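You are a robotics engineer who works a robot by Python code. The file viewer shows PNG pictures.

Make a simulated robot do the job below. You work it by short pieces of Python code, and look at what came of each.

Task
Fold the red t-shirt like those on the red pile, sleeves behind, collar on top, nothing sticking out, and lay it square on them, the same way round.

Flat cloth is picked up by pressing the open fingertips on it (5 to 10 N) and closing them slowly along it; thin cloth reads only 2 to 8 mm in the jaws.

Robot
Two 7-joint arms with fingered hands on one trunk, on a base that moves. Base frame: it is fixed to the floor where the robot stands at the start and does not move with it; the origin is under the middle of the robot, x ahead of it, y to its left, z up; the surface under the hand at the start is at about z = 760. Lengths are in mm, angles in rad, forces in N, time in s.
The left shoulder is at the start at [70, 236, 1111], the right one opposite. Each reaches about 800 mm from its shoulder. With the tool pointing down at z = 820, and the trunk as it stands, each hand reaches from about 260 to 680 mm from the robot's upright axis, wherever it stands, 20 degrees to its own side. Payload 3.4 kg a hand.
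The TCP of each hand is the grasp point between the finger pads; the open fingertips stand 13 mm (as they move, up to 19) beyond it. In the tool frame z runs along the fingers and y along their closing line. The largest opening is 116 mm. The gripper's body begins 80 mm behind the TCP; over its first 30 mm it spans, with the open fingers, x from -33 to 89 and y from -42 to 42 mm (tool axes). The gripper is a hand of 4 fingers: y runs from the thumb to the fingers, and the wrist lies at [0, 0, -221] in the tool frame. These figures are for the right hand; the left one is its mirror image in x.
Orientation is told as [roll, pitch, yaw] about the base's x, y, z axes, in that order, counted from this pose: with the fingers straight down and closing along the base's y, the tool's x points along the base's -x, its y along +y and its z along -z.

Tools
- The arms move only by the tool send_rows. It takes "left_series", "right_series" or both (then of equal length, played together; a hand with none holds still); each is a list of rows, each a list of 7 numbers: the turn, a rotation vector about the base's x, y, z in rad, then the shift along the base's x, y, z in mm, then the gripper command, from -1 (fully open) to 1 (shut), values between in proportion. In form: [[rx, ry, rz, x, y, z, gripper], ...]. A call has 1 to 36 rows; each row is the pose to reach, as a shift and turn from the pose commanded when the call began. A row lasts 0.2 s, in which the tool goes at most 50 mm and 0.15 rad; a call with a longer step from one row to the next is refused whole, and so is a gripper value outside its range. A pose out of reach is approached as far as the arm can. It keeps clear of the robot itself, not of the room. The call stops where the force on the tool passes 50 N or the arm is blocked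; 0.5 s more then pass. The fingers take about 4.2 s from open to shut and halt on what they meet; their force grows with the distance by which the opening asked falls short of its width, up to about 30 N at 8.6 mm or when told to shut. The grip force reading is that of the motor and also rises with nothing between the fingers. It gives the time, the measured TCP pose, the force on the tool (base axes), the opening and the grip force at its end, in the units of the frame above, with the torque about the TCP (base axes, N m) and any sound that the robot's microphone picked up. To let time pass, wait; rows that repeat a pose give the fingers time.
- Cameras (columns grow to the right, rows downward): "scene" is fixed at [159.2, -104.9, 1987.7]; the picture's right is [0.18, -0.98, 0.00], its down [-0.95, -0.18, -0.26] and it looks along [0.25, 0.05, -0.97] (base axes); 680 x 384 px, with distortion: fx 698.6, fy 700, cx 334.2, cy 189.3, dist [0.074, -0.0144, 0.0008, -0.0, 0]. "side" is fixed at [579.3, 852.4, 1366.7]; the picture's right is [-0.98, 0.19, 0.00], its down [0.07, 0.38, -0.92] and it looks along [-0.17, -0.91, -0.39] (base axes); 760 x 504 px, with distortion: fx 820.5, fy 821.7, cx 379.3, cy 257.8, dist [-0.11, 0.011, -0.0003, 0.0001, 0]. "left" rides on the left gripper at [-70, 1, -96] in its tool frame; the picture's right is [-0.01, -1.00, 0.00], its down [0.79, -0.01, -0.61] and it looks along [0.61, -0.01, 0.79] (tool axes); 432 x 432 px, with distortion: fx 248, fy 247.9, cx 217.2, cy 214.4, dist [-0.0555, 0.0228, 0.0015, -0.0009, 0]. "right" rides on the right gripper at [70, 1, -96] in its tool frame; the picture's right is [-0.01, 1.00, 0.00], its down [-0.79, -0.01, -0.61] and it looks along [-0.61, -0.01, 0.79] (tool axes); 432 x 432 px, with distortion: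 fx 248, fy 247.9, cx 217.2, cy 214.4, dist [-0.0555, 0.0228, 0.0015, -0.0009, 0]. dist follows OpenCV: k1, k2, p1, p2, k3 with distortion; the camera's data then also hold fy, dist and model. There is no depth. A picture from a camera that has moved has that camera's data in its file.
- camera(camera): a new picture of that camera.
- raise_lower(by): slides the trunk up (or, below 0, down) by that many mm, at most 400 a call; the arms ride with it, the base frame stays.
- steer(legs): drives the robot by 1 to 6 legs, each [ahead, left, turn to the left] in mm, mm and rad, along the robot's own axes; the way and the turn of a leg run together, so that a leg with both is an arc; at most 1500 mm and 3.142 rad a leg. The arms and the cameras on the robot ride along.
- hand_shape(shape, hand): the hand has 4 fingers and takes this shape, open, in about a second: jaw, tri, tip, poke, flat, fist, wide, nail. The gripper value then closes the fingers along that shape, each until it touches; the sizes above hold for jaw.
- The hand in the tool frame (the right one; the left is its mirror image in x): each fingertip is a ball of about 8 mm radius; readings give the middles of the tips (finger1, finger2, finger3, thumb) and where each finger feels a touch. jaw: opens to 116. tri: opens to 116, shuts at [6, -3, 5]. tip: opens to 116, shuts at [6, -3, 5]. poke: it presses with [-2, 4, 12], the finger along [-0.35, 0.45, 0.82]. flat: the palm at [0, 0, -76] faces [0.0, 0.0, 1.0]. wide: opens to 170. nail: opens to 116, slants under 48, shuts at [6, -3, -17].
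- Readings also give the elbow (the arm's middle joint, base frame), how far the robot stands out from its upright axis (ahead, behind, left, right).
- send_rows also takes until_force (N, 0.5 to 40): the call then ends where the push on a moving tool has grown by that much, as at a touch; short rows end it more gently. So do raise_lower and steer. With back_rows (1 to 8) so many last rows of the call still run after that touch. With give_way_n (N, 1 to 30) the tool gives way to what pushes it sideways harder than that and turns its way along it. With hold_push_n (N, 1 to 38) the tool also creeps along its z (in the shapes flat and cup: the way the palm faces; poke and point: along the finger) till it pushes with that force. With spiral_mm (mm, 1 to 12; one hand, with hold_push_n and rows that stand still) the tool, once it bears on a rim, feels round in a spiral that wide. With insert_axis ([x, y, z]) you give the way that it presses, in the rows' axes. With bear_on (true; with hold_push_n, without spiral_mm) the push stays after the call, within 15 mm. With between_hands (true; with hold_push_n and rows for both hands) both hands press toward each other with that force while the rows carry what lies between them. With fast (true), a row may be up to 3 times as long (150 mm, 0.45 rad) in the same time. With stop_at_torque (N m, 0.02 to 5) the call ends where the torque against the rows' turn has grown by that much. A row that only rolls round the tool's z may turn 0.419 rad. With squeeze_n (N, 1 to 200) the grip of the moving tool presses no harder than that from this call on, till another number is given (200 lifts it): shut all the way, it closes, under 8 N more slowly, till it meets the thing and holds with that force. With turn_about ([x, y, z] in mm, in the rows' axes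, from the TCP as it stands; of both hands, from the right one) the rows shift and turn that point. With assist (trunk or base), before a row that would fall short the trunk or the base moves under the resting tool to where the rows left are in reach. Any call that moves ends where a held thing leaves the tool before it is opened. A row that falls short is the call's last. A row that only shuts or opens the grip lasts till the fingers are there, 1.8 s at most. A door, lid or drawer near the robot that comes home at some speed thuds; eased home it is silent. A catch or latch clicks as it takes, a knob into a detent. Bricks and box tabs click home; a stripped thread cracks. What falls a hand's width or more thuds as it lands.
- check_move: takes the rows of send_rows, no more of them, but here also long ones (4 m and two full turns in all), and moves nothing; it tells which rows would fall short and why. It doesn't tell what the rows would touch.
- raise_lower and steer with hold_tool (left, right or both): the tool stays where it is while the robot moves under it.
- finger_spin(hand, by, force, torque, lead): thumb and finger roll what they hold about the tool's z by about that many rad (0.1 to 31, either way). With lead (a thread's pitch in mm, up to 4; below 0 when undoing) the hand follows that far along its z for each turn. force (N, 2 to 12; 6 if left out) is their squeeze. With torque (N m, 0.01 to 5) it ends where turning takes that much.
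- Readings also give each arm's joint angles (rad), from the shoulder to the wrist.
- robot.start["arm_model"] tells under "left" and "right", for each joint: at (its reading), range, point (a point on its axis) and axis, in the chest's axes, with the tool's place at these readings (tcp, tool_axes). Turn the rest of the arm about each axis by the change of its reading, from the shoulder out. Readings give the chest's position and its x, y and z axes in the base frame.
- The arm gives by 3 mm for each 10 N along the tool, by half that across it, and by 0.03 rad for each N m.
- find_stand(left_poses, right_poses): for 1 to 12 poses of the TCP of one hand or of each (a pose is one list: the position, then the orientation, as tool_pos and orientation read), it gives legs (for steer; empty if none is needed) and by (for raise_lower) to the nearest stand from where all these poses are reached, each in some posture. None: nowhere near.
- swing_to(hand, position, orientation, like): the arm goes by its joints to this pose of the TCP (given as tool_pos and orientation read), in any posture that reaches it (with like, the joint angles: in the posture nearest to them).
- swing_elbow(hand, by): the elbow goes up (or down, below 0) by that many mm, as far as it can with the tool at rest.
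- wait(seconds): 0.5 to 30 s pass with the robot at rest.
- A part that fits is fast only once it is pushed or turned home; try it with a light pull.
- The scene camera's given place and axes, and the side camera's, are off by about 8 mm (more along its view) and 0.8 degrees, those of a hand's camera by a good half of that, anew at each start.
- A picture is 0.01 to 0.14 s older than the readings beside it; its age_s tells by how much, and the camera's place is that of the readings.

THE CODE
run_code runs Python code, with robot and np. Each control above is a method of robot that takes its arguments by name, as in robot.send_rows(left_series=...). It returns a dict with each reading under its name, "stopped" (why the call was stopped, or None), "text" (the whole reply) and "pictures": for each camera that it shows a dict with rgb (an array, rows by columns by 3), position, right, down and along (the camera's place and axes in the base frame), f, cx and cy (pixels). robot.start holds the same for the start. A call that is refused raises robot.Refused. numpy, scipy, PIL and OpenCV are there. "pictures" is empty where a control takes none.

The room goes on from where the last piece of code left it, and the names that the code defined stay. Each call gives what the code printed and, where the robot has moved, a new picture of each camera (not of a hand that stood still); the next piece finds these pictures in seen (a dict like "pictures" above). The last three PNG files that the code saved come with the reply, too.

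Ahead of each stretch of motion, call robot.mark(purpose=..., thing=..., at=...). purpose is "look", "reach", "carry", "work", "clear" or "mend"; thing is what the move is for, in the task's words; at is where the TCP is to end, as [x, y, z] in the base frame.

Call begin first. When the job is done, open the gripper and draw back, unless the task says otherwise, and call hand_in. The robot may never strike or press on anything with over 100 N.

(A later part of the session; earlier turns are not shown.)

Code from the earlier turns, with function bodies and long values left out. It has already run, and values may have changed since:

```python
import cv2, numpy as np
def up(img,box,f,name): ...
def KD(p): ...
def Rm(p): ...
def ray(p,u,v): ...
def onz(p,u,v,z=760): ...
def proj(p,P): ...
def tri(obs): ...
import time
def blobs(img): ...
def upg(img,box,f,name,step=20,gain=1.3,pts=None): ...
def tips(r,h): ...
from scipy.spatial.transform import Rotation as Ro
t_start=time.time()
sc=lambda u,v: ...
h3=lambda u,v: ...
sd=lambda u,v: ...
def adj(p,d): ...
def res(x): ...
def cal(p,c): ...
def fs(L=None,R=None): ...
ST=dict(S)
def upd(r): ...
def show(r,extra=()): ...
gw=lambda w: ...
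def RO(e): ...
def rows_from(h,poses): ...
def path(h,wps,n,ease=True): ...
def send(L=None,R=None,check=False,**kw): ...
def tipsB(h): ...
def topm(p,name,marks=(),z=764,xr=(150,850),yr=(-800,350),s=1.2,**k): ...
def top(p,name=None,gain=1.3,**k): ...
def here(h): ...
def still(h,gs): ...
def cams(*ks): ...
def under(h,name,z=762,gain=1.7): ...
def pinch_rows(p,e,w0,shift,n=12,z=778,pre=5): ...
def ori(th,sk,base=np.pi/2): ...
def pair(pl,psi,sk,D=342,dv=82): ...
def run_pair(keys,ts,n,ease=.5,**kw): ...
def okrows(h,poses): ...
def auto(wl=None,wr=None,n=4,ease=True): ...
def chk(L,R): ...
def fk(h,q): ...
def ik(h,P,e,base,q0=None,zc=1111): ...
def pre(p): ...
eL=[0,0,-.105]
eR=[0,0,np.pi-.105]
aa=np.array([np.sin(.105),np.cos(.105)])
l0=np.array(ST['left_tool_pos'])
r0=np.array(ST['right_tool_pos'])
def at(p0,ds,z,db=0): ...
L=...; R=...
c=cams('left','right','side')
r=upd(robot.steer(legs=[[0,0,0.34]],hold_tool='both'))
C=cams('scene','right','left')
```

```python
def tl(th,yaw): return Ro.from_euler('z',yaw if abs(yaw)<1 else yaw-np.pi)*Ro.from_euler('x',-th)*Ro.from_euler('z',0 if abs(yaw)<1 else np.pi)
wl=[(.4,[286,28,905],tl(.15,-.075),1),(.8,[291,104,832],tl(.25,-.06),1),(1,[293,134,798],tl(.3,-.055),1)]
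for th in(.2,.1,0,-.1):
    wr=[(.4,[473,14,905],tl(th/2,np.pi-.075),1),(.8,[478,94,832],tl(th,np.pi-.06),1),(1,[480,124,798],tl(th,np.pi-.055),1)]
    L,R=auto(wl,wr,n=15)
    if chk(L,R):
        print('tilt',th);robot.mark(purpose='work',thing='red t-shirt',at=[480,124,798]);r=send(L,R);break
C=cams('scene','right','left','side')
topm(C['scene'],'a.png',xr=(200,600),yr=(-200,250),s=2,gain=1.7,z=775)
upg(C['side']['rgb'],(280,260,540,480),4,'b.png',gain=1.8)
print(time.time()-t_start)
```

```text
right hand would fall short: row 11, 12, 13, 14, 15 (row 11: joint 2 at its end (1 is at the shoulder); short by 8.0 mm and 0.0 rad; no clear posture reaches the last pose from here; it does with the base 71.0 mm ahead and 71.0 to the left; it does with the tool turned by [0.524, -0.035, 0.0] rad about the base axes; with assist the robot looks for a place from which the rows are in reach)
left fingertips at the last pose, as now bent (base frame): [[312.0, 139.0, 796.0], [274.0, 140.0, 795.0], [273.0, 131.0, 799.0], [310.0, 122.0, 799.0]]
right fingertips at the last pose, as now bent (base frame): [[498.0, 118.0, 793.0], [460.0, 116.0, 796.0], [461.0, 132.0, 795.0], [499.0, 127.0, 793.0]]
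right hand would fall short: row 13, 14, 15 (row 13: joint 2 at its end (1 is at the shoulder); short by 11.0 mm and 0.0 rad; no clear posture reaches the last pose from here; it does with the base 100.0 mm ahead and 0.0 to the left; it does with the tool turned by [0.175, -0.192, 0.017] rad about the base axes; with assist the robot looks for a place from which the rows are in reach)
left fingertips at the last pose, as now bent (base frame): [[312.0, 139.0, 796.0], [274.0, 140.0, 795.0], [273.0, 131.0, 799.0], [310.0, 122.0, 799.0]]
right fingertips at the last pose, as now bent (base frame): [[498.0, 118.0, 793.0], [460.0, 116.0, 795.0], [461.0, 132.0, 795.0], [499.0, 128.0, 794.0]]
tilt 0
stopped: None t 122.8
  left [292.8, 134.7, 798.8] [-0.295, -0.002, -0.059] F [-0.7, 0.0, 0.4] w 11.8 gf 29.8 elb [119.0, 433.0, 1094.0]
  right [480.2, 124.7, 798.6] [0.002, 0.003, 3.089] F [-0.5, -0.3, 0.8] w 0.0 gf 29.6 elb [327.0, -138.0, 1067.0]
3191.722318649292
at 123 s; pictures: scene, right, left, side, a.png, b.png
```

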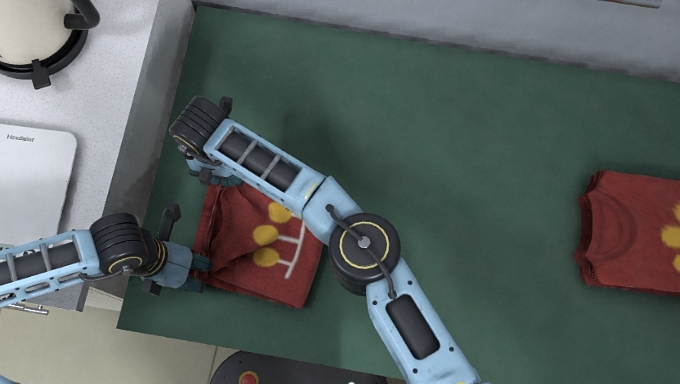

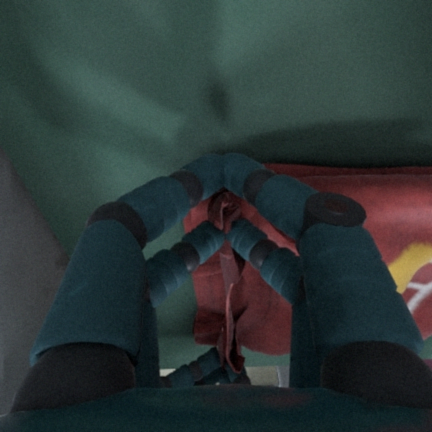

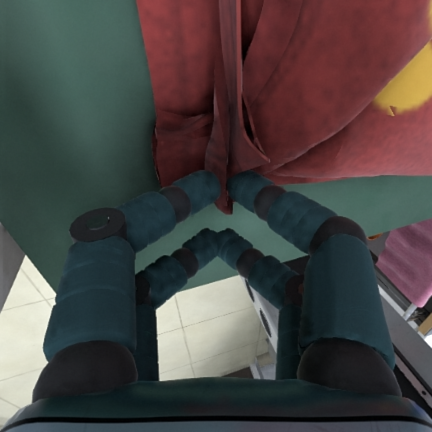

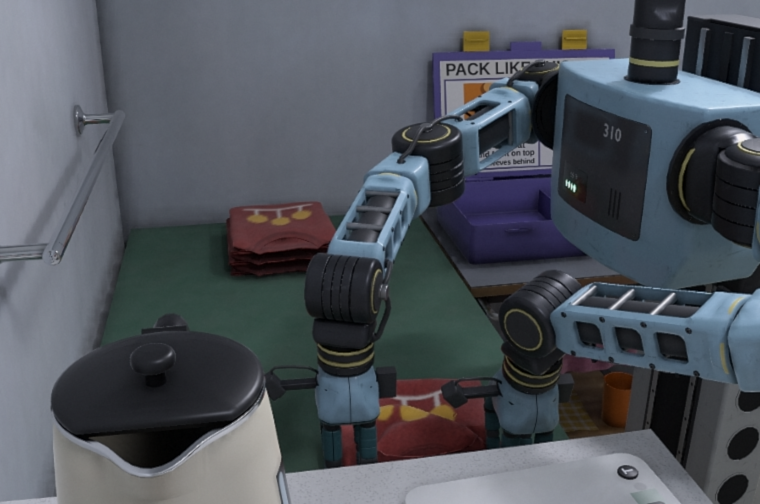

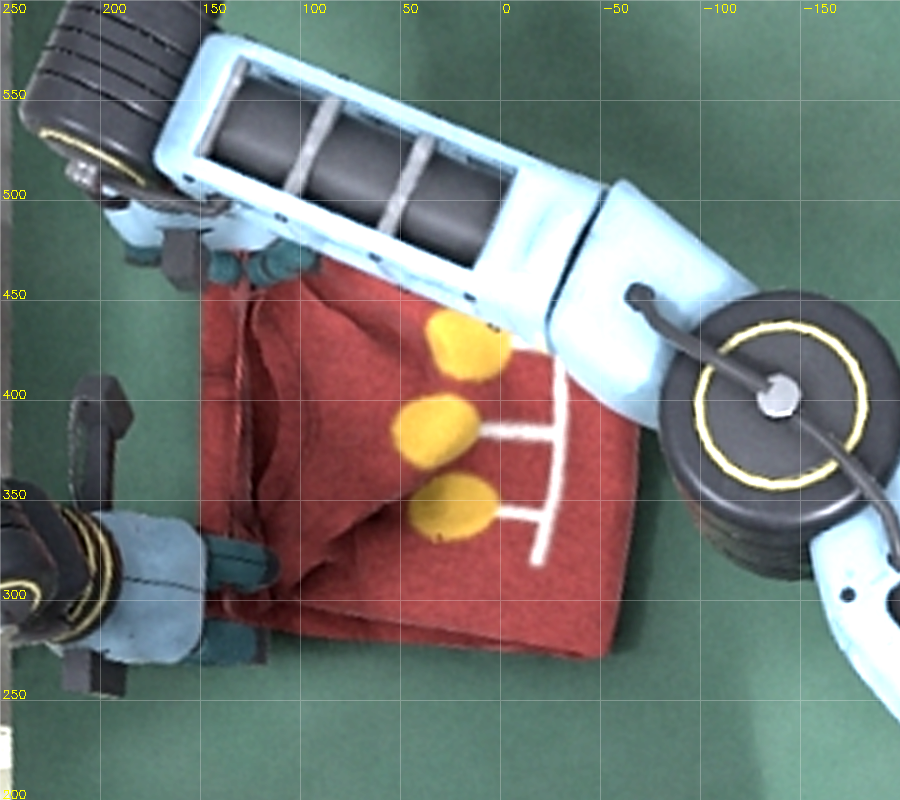

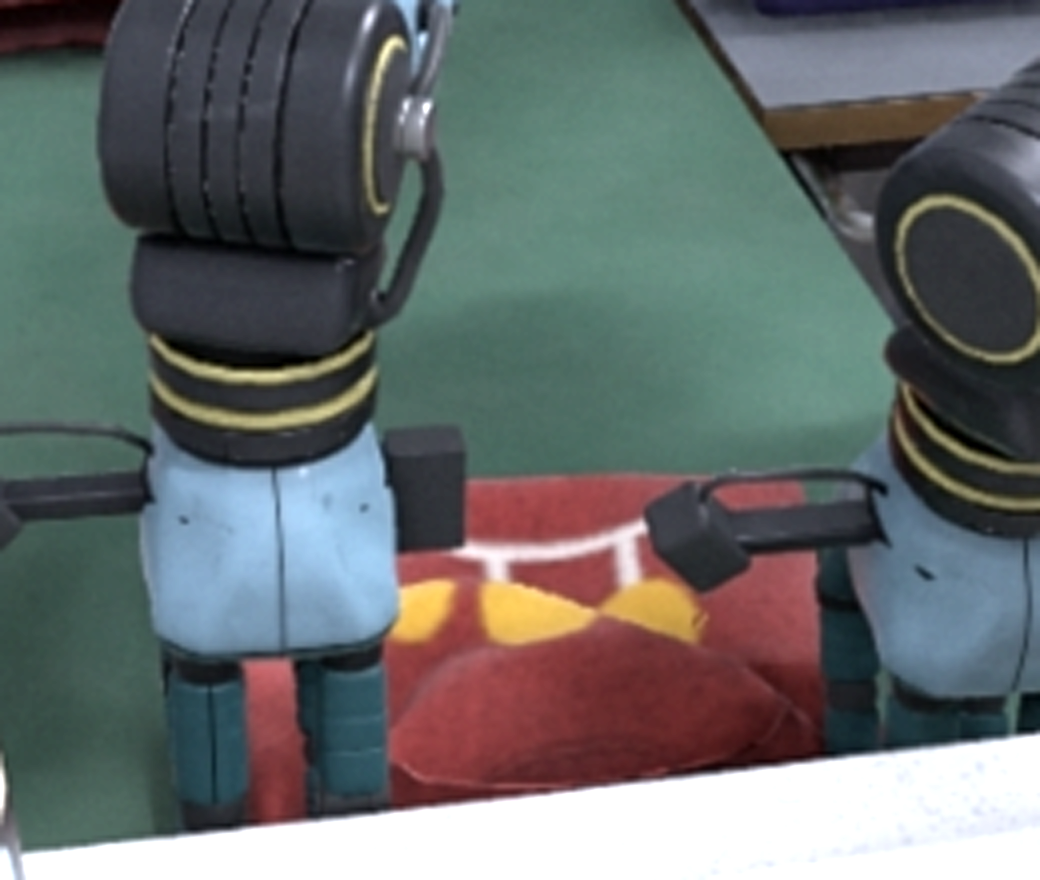

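```python
robot.mark(purpose='clear',thing='red t-shirt',at=[480,60,900])
r=send(still('left',[gw(50)]),still('right',[gw(50)]))
L,R=auto([(.3,[288,148,818],tl(.3,-.055),gw(52)),(1,[300,215,985],tl(0,-.055),gw(52))],
         [(.3,[483,124,832],tl(0,np.pi-.055),gw(52)),(1,[420,-110,900],[0,0,np.pi-.055],gw(70))],n=12)
if chk(L,R): r=send(L,R)
C=cams('scene','right','left','side')
topm(C['scene'],'a.png',xr=(200,600),yr=(-200,250),s=2,gain=1.7,z=780)
upg(C['side']['rgb'],(280,300,540,480),4,'b.png',gain=1.8)
```

```text
stopped: None t 123.9
  left [292.7, 134.6, 798.4] [-0.295, -0.002, -0.058] F [-0.7, 0.3, 0.2] w 50.4 gf 0.0 elb [120.0, 433.0, 1094.0]
  right [480.3, 124.9, 798.5] [0.002, 0.003, 3.089] F [-0.3, 0.0, 0.6] w 50.3 gf 0.0 elb [327.0, -138.0, 1067.0]
stopped: None t 126.9
  left [299.7, 214.6, 985.4] [-0.009, 0.0, -0.049] F [0.0, -0.1, -0.5] w 51.7 gf 0.0 elb [98.0, 437.0, 1142.0]
  right [419.1, -111.1, 900.6] [-0.003, -0.002, 3.082] F [0.1, 0.3, -0.4] w 69.4 gf 0.0 elb [361.0, -413.0, 1116.0]
at 127 s; pictures: scene, right, left, side, a.png, b.png
```

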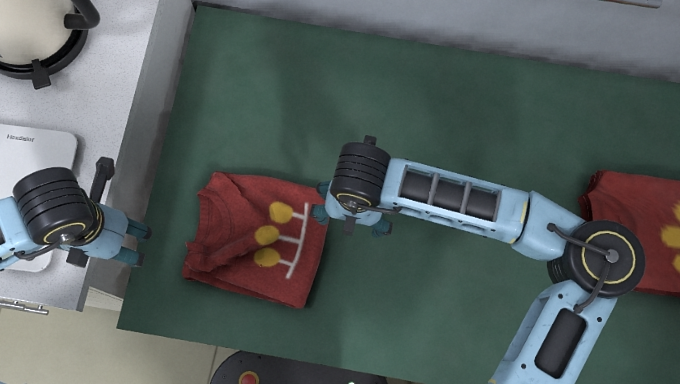

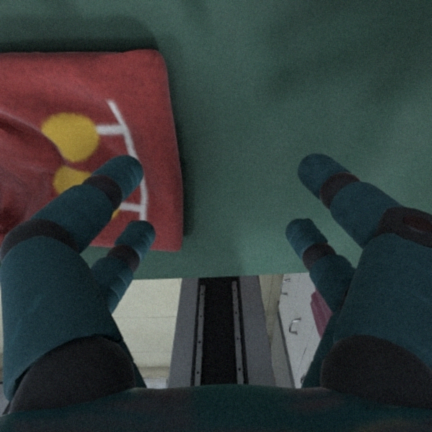

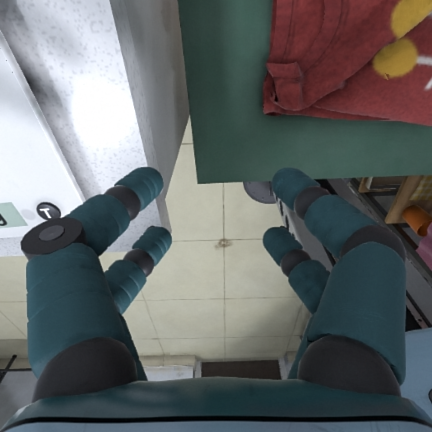

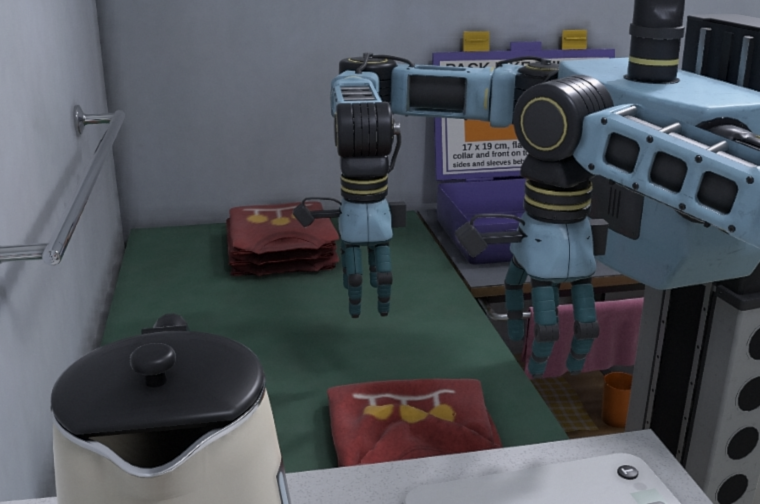

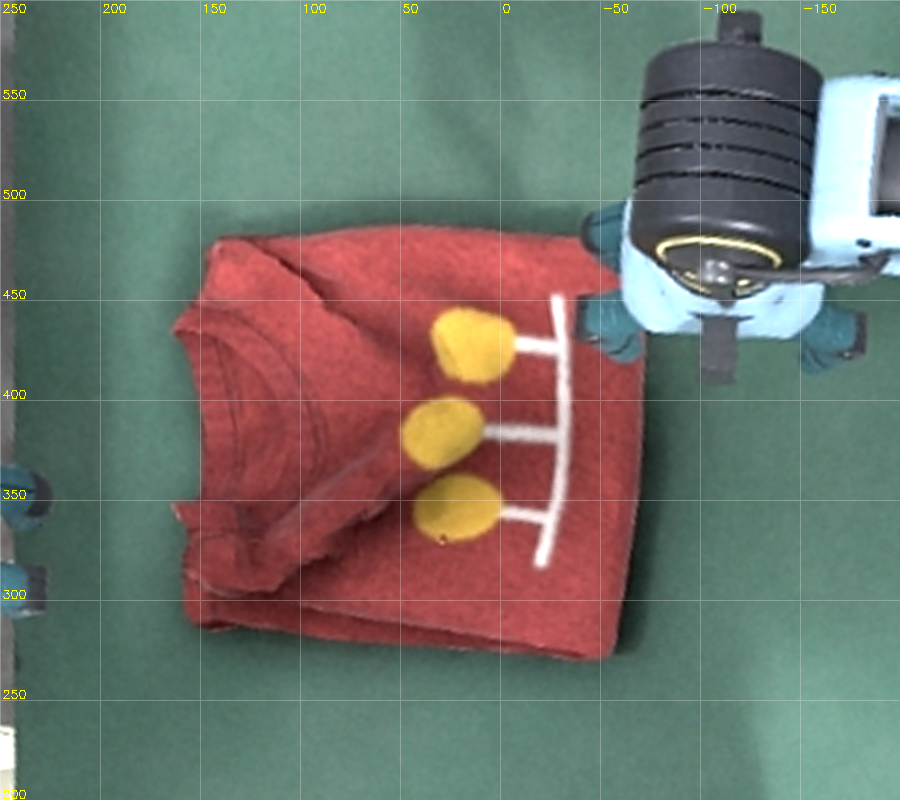

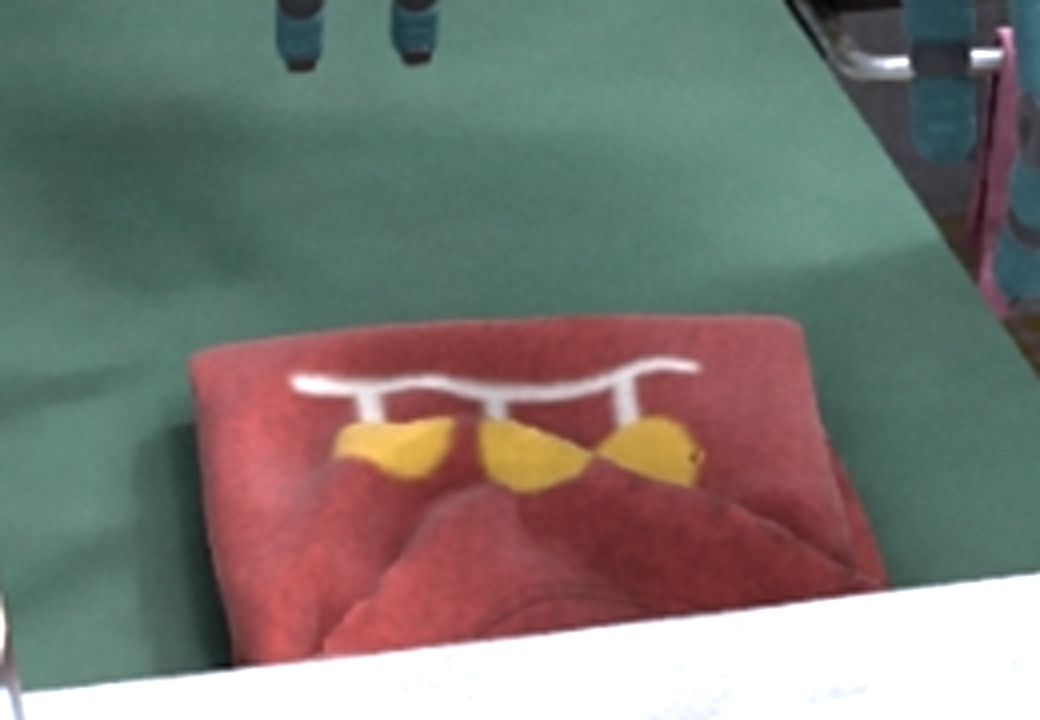

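```python
robot.mark(purpose='reach',thing='red t-shirt',at=[381,-54,778])
r=upd(robot.steer(legs=[[68,-22,0]],hold_tool='both'));show(r);print(r['robot x, y, heading'])
eR=[0,0,np.pi-.08];pR=np.array([380.,-53.])
print(ik('right',[499,-725,835],[0,0,np.pi+.02],ST['robot x, y, heading'])[:2])
L,R=auto(None,[(.6,[*pR,828],eR,gw(52)),(1,[*pR,783],eR,gw(52))],n=8)
if chk(L,R): r=send(L,R)
under('right','a.png',gain=2.2)
```

```text
stopped: None t 128.7
  left [300.4, 214.6, 984.7] [-0.009, 0.002, -0.049] F [0.3, 0.2, -0.3] w 51.7 gf 0.1 elb [100.0, 435.0, 1131.0]
  right [419.2, -110.8, 900.1] [-0.002, -0.005, 3.082] F [0.1, 0.2, 0.3] w 69.4 gf 0.0 elb [400.0, -416.0, 1115.0]
[49.1, -83.3, 0.127]
(0.0, array([ 1.42279776,  1.43949635, -1.62313543,  0.8484908 , -1.45315705,
        1.41185975, -2.06379227]))
stopped: None t 130.8
  left [300.0, 214.9, 984.7] [-0.009, 0.0, -0.049] F [0.6, -0.2, -0.2] w 51.7 gf 0.0 elb [100.0, 435.0, 1131.0]
  right [379.1, -52.8, 783.1] [0.0, 0.002, 3.065] F [-0.2, -0.2, 1.0] w 52.5 gf 0.1 elb [414.0, -352.0, 1059.0]
at 131 s; pictures: scene, right, side, a.png
```

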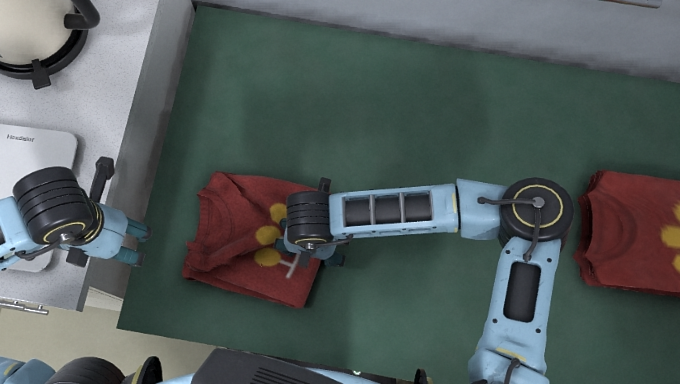

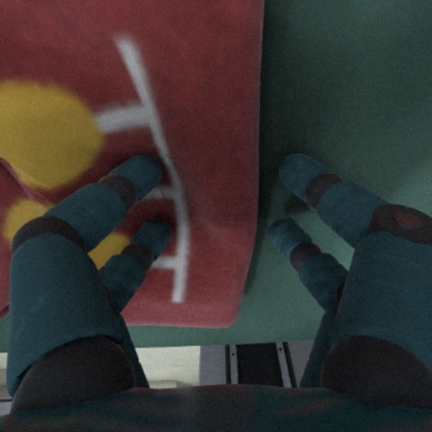

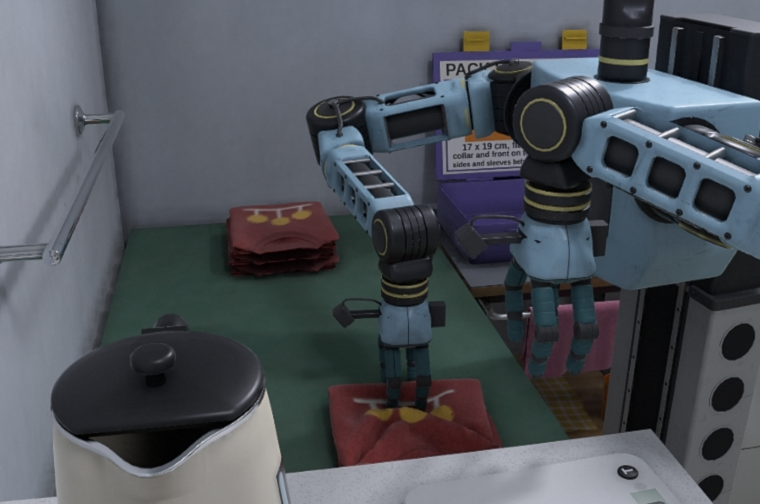

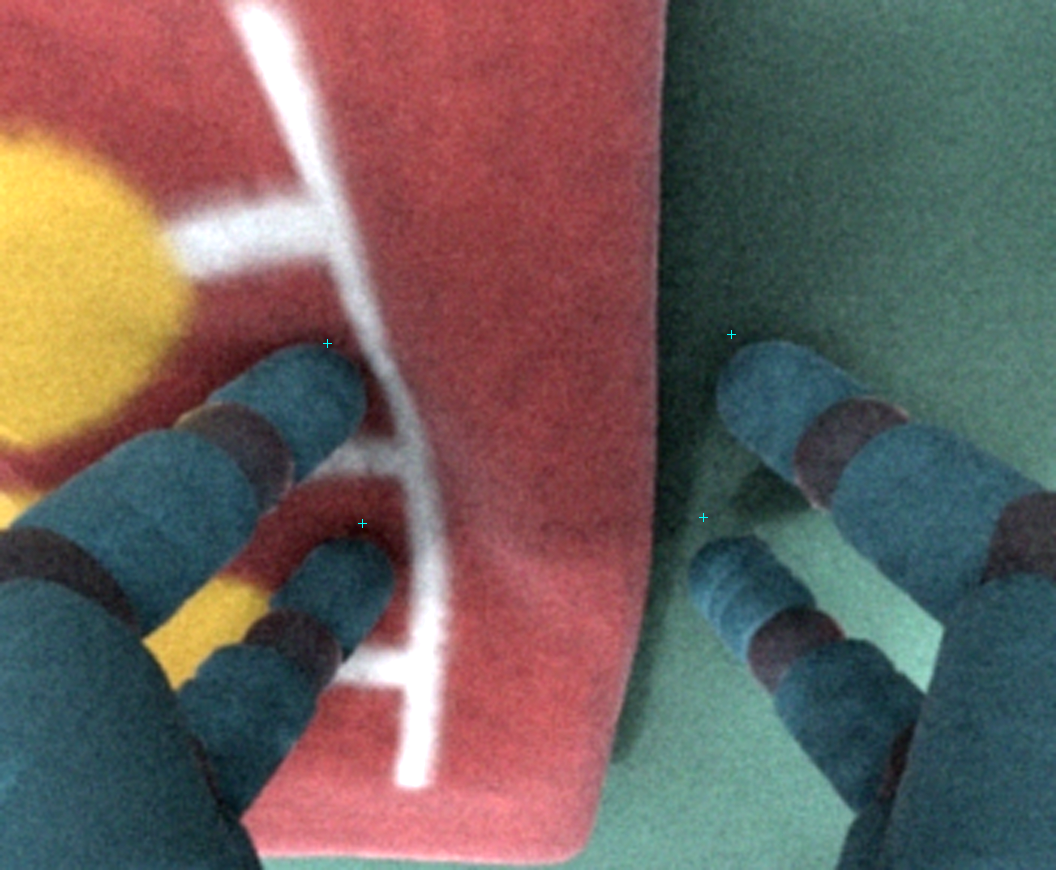

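```python
a2=np.array([np.sin(.08),np.cos(.08)])
r=send(None,pinch_rows(ST['right_tool_pos'],eR,52,20*a2,n=13,z=ST['right_tool_pos'][2],pre=6),hold_push_n=6)
print(r['right_fingertips'])
c=cams('right');upg(c['right']['rgb'],(60,0,380,360),3,'a.png',gain=2.2)
robot.mark(purpose='carry',thing='red t-shirt',at=[499,-722,835])
p=np.array(ST['right_tool_pos'])
L,R=auto(None,[(.4,p+[0,-6,28],eR,1),(1,p+[12,-48,72],eR,1)],n=7)
r=send(L,R)
c=cams('right','side');upg(c['right']['rgb'],(60,0,380,360),3,'b.png',gain=2.2);upg(c['side']['rgb'],(280,260,540,480),4,'c.png',gain=1.8)
print(time.time()-t_start)
```

```text
stopped: None t 135.1
  left [299.9, 214.4, 984.8] [-0.009, 0.0, -0.049] F [-0.4, -0.1, -0.2] w 51.7 gf 0.0 elb [101.0, 435.0, 1131.0]
  right [381.0, -34.3, 775.0] [0.002, 0.003, 3.056] F [-0.3, -3.5, 5.5] w 17.2 gf 29.8 elb [415.0, -332.0, 1053.0]
[[19.7, 7.1, 0.8], [-19.1, 8.3, 1.4], [-19.1, -8.1, 1.0], [18.9, -11.0, 1.2]]
stopped: None t 137.0
  left [300.1, 214.8, 984.7] [-0.009, 0.0, -0.049] F [0.1, -0.1, -0.2] w 51.7 gf 0.1 elb [100.0, 435.0, 1131.0]
  right [392.9, -80.9, 845.5] [-0.005, 0.0, 3.065] F [0.0, 0.4, -0.7] w 16.9 gf 30.0 elb [410.0, -387.0, 1088.0]
3535.0560200214386
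at 137 s; pictures: scene, right, side, a.png, b.png, c.png
```

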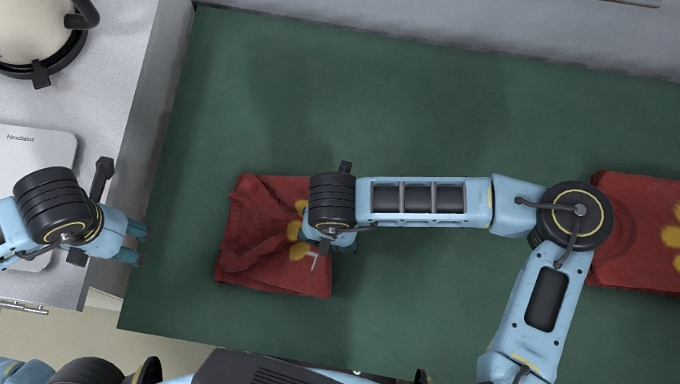

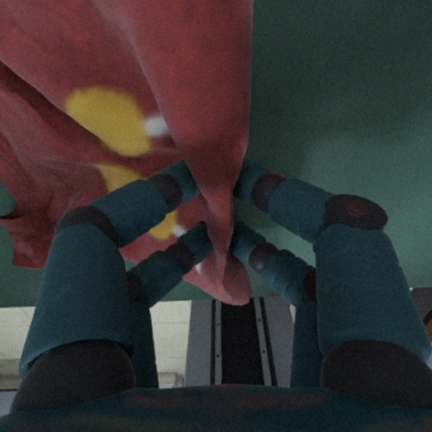

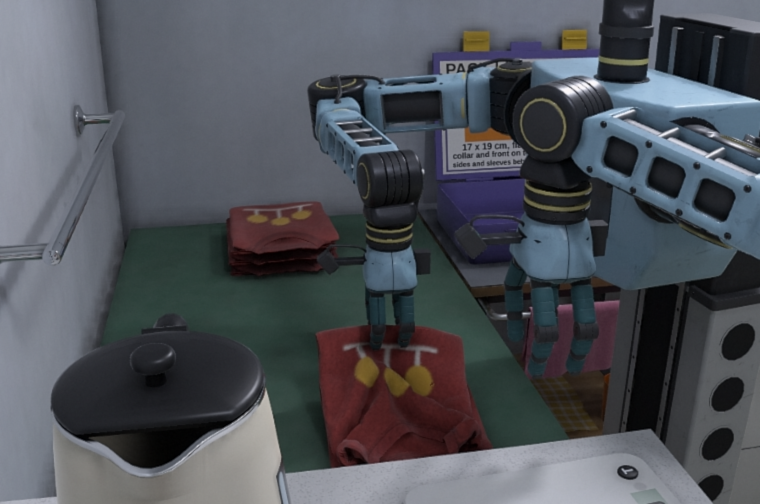

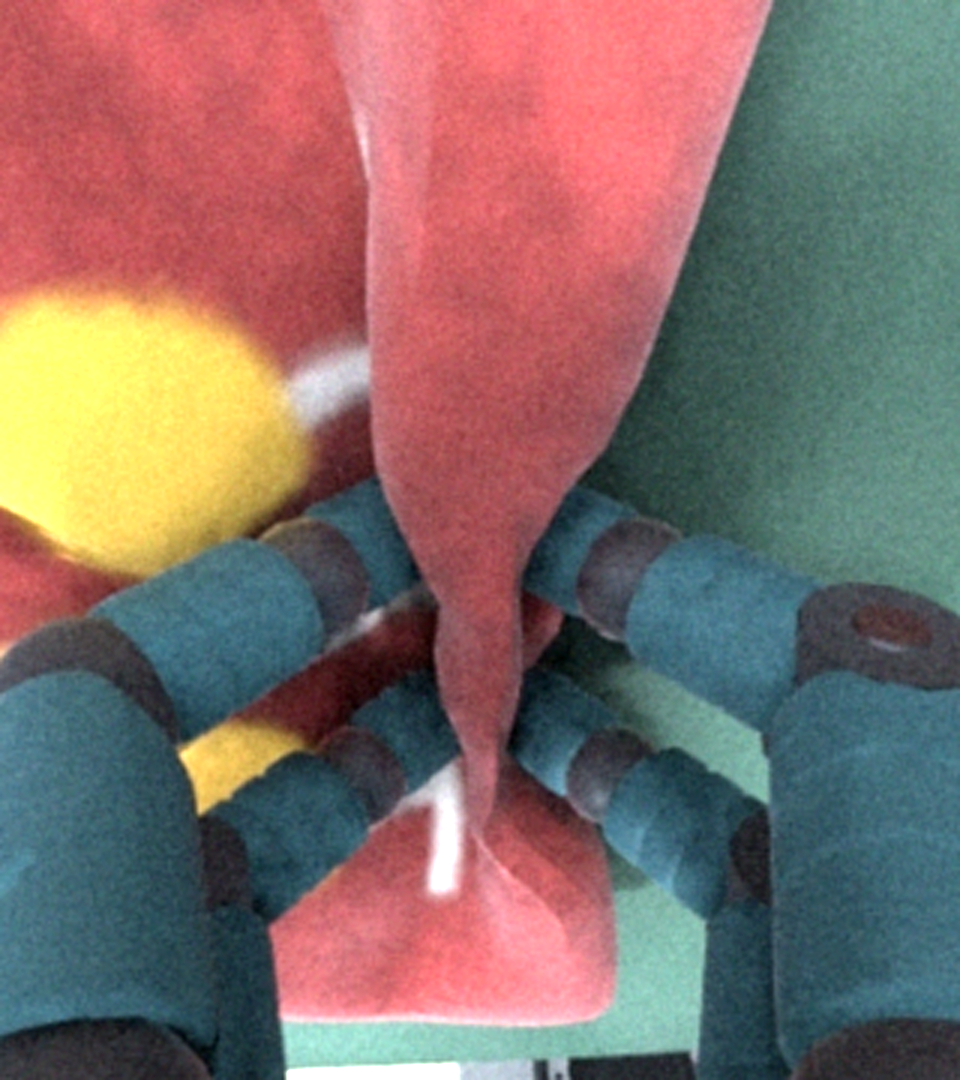

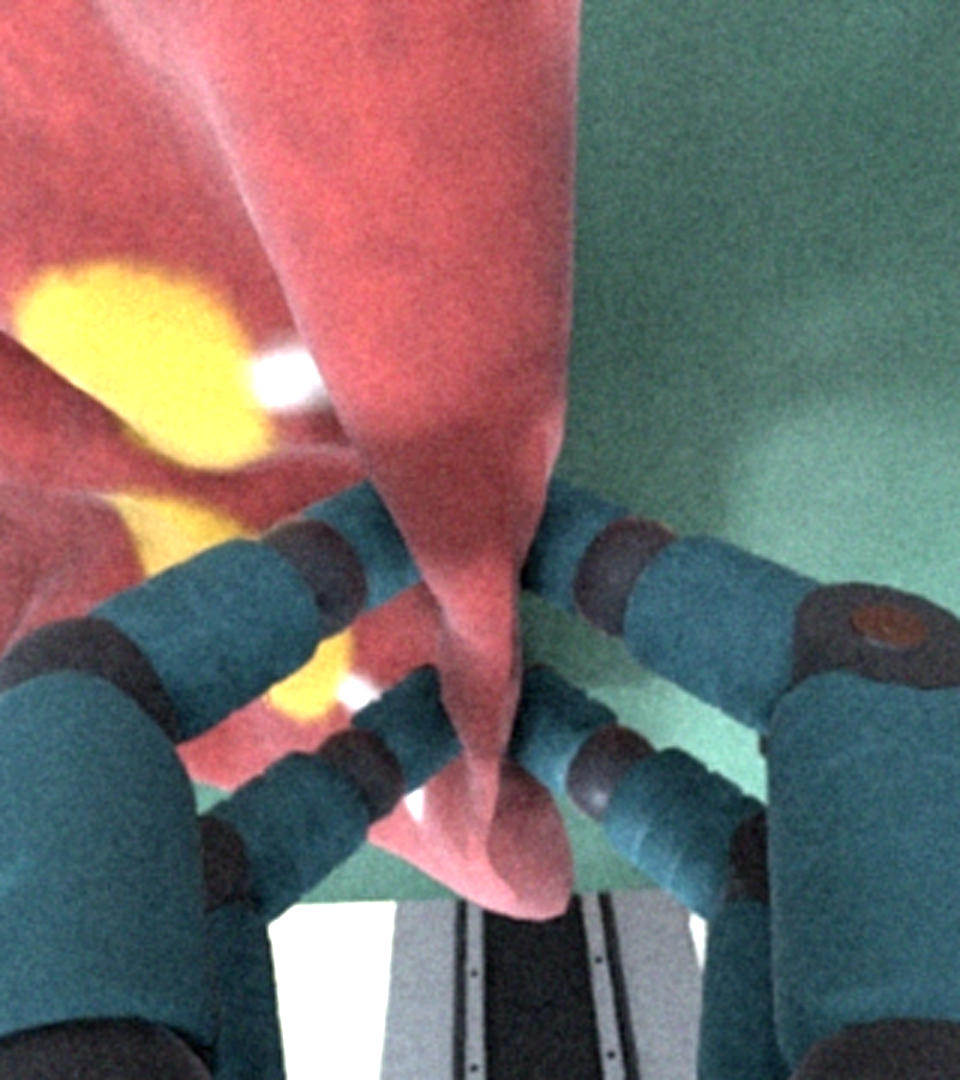

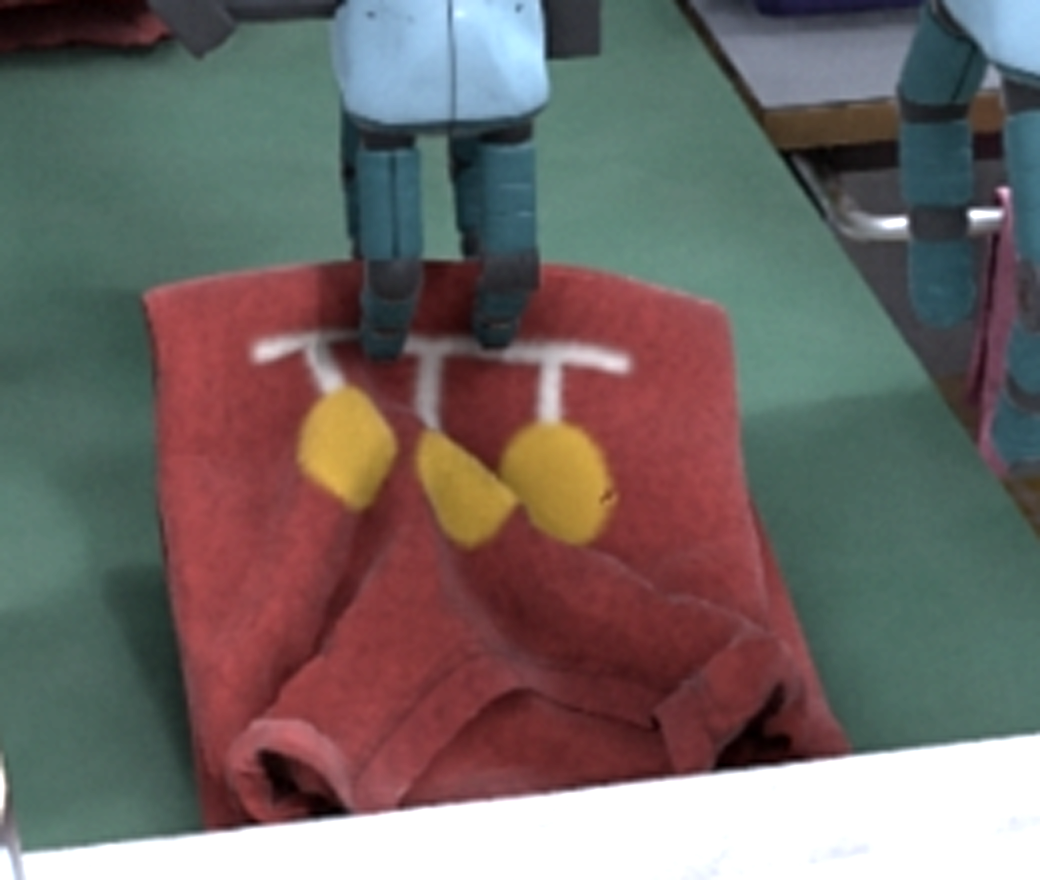

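```python
eP=[0,0,np.pi+.01]
L,R=auto(None,[(.35,[440,-170,895],[0,0,np.pi-.04],1),(.7,[486,-290,945],eP,1),(1,[498,-400,972],eP,1)],n=18)
if chk(L,R): r=send(L,R)
c=cams('right','side');upg(c['side']['rgb'],(180,140,420,400),4,'a.png',gain=1.8);upg(c['right']['rgb'],(0,0,432,360),3,'b.png',gain=2.2)
```

```text
stopped: None t 141.9
  left [300.2, 213.6, 985.0] [-0.009, 0.0, -0.049] F [-0.1, -0.2, -0.1] w 51.7 gf 0.0 elb [101.0, 435.0, 1131.0]
  right [498.2, -399.6, 971.8] [0.005, -0.005, -3.135] F [0.3, 0.3, -0.8] w 16.9 gf 30.4 elb [251.0, -562.0, 1121.0]
at 142 s; pictures: scene, right, side, a.png, b.png
```

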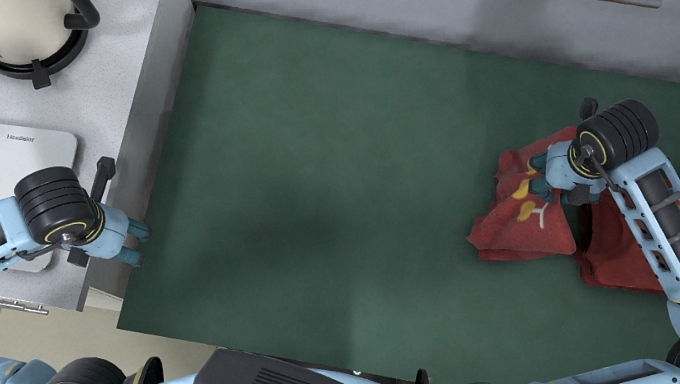

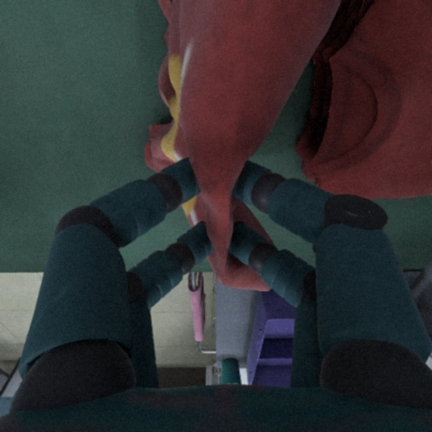

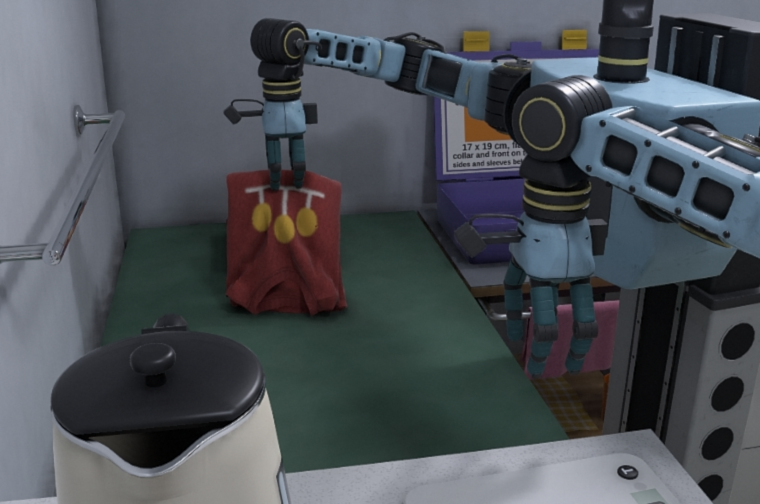

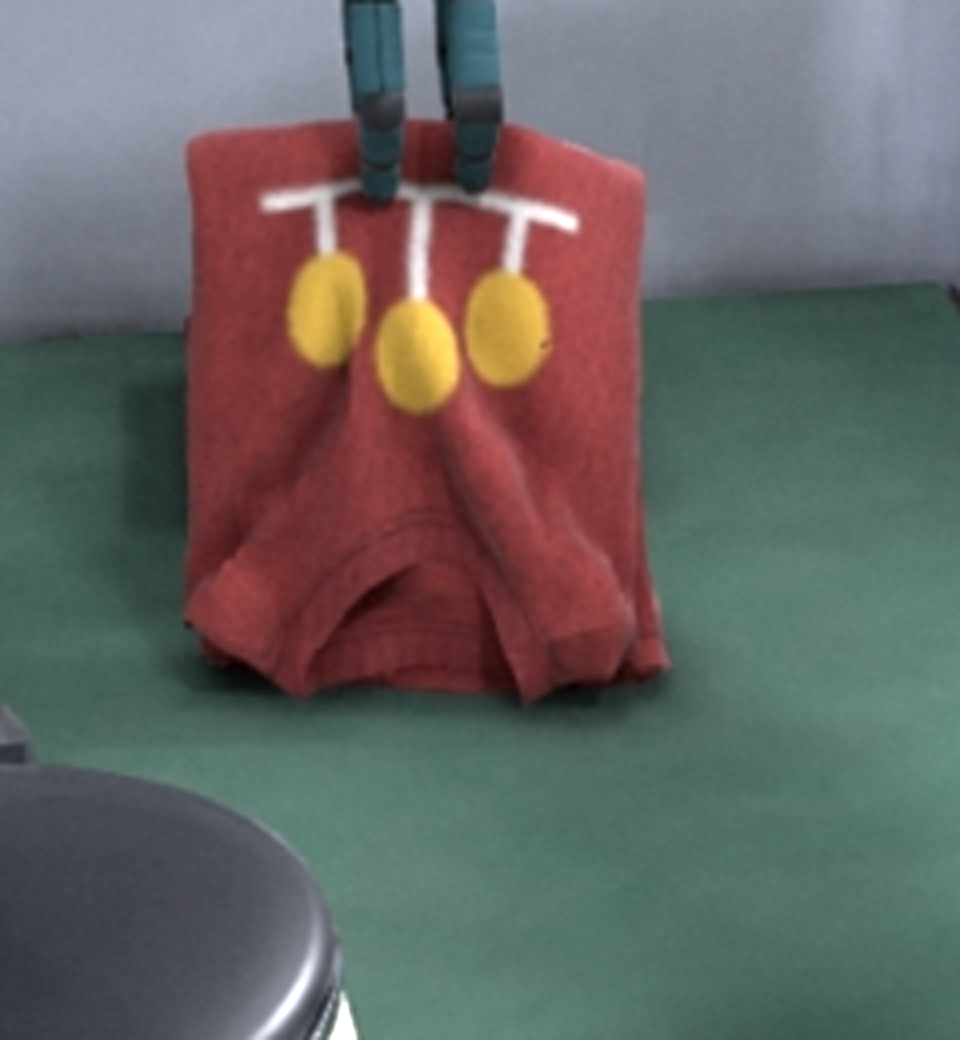

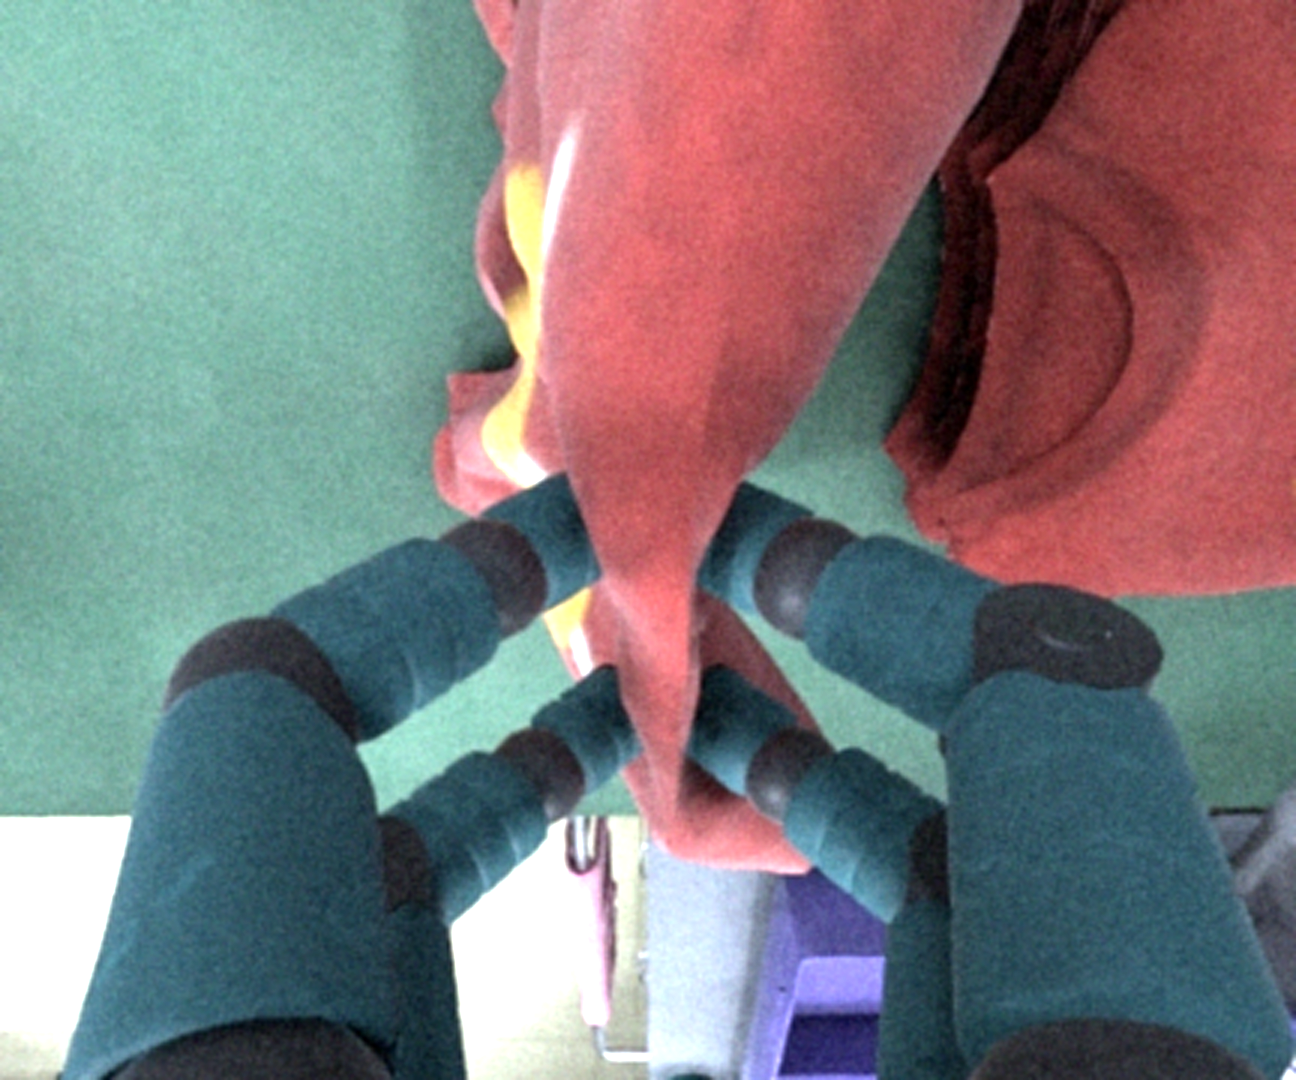

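```python
L,R=auto(None,[(.45,[498,-510,982],eP,1),(.75,[498,-578,976],eP,1),(1,[498,-628,932],eP,1)],n=16)
if chk(L,R): r=send(L,R)
c=cams('right','side','scene');upg(c['side']['rgb'],(180,110,420,330),4,'a.png',gain=1.8)
topm(c['scene'],'b.png',xr=(350,650),yr=(-700,-400),s=3,gain=1.9,z=822)
topm(c['right'],'c.png',xr=(350,650),yr=(-800,-400),s=3,gain=2.2,z=818)
```

```text
stopped: None t 145.6
  left [300.3, 213.1, 985.2] [-0.007, 0.0, -0.049] F [0.0, -0.2, -0.1] w 51.7 gf 0.0 elb [101.0, 435.0, 1131.0]
  right [497.8, -628.7, 931.0] [0.0, 0.002, -3.135] F [-0.1, 0.7, -0.3] w 16.8 gf 30.1 elb [197.0, -578.0, 1115.0]
at 146 s; pictures: scene, right, side, a.png, b.png, c.png
```

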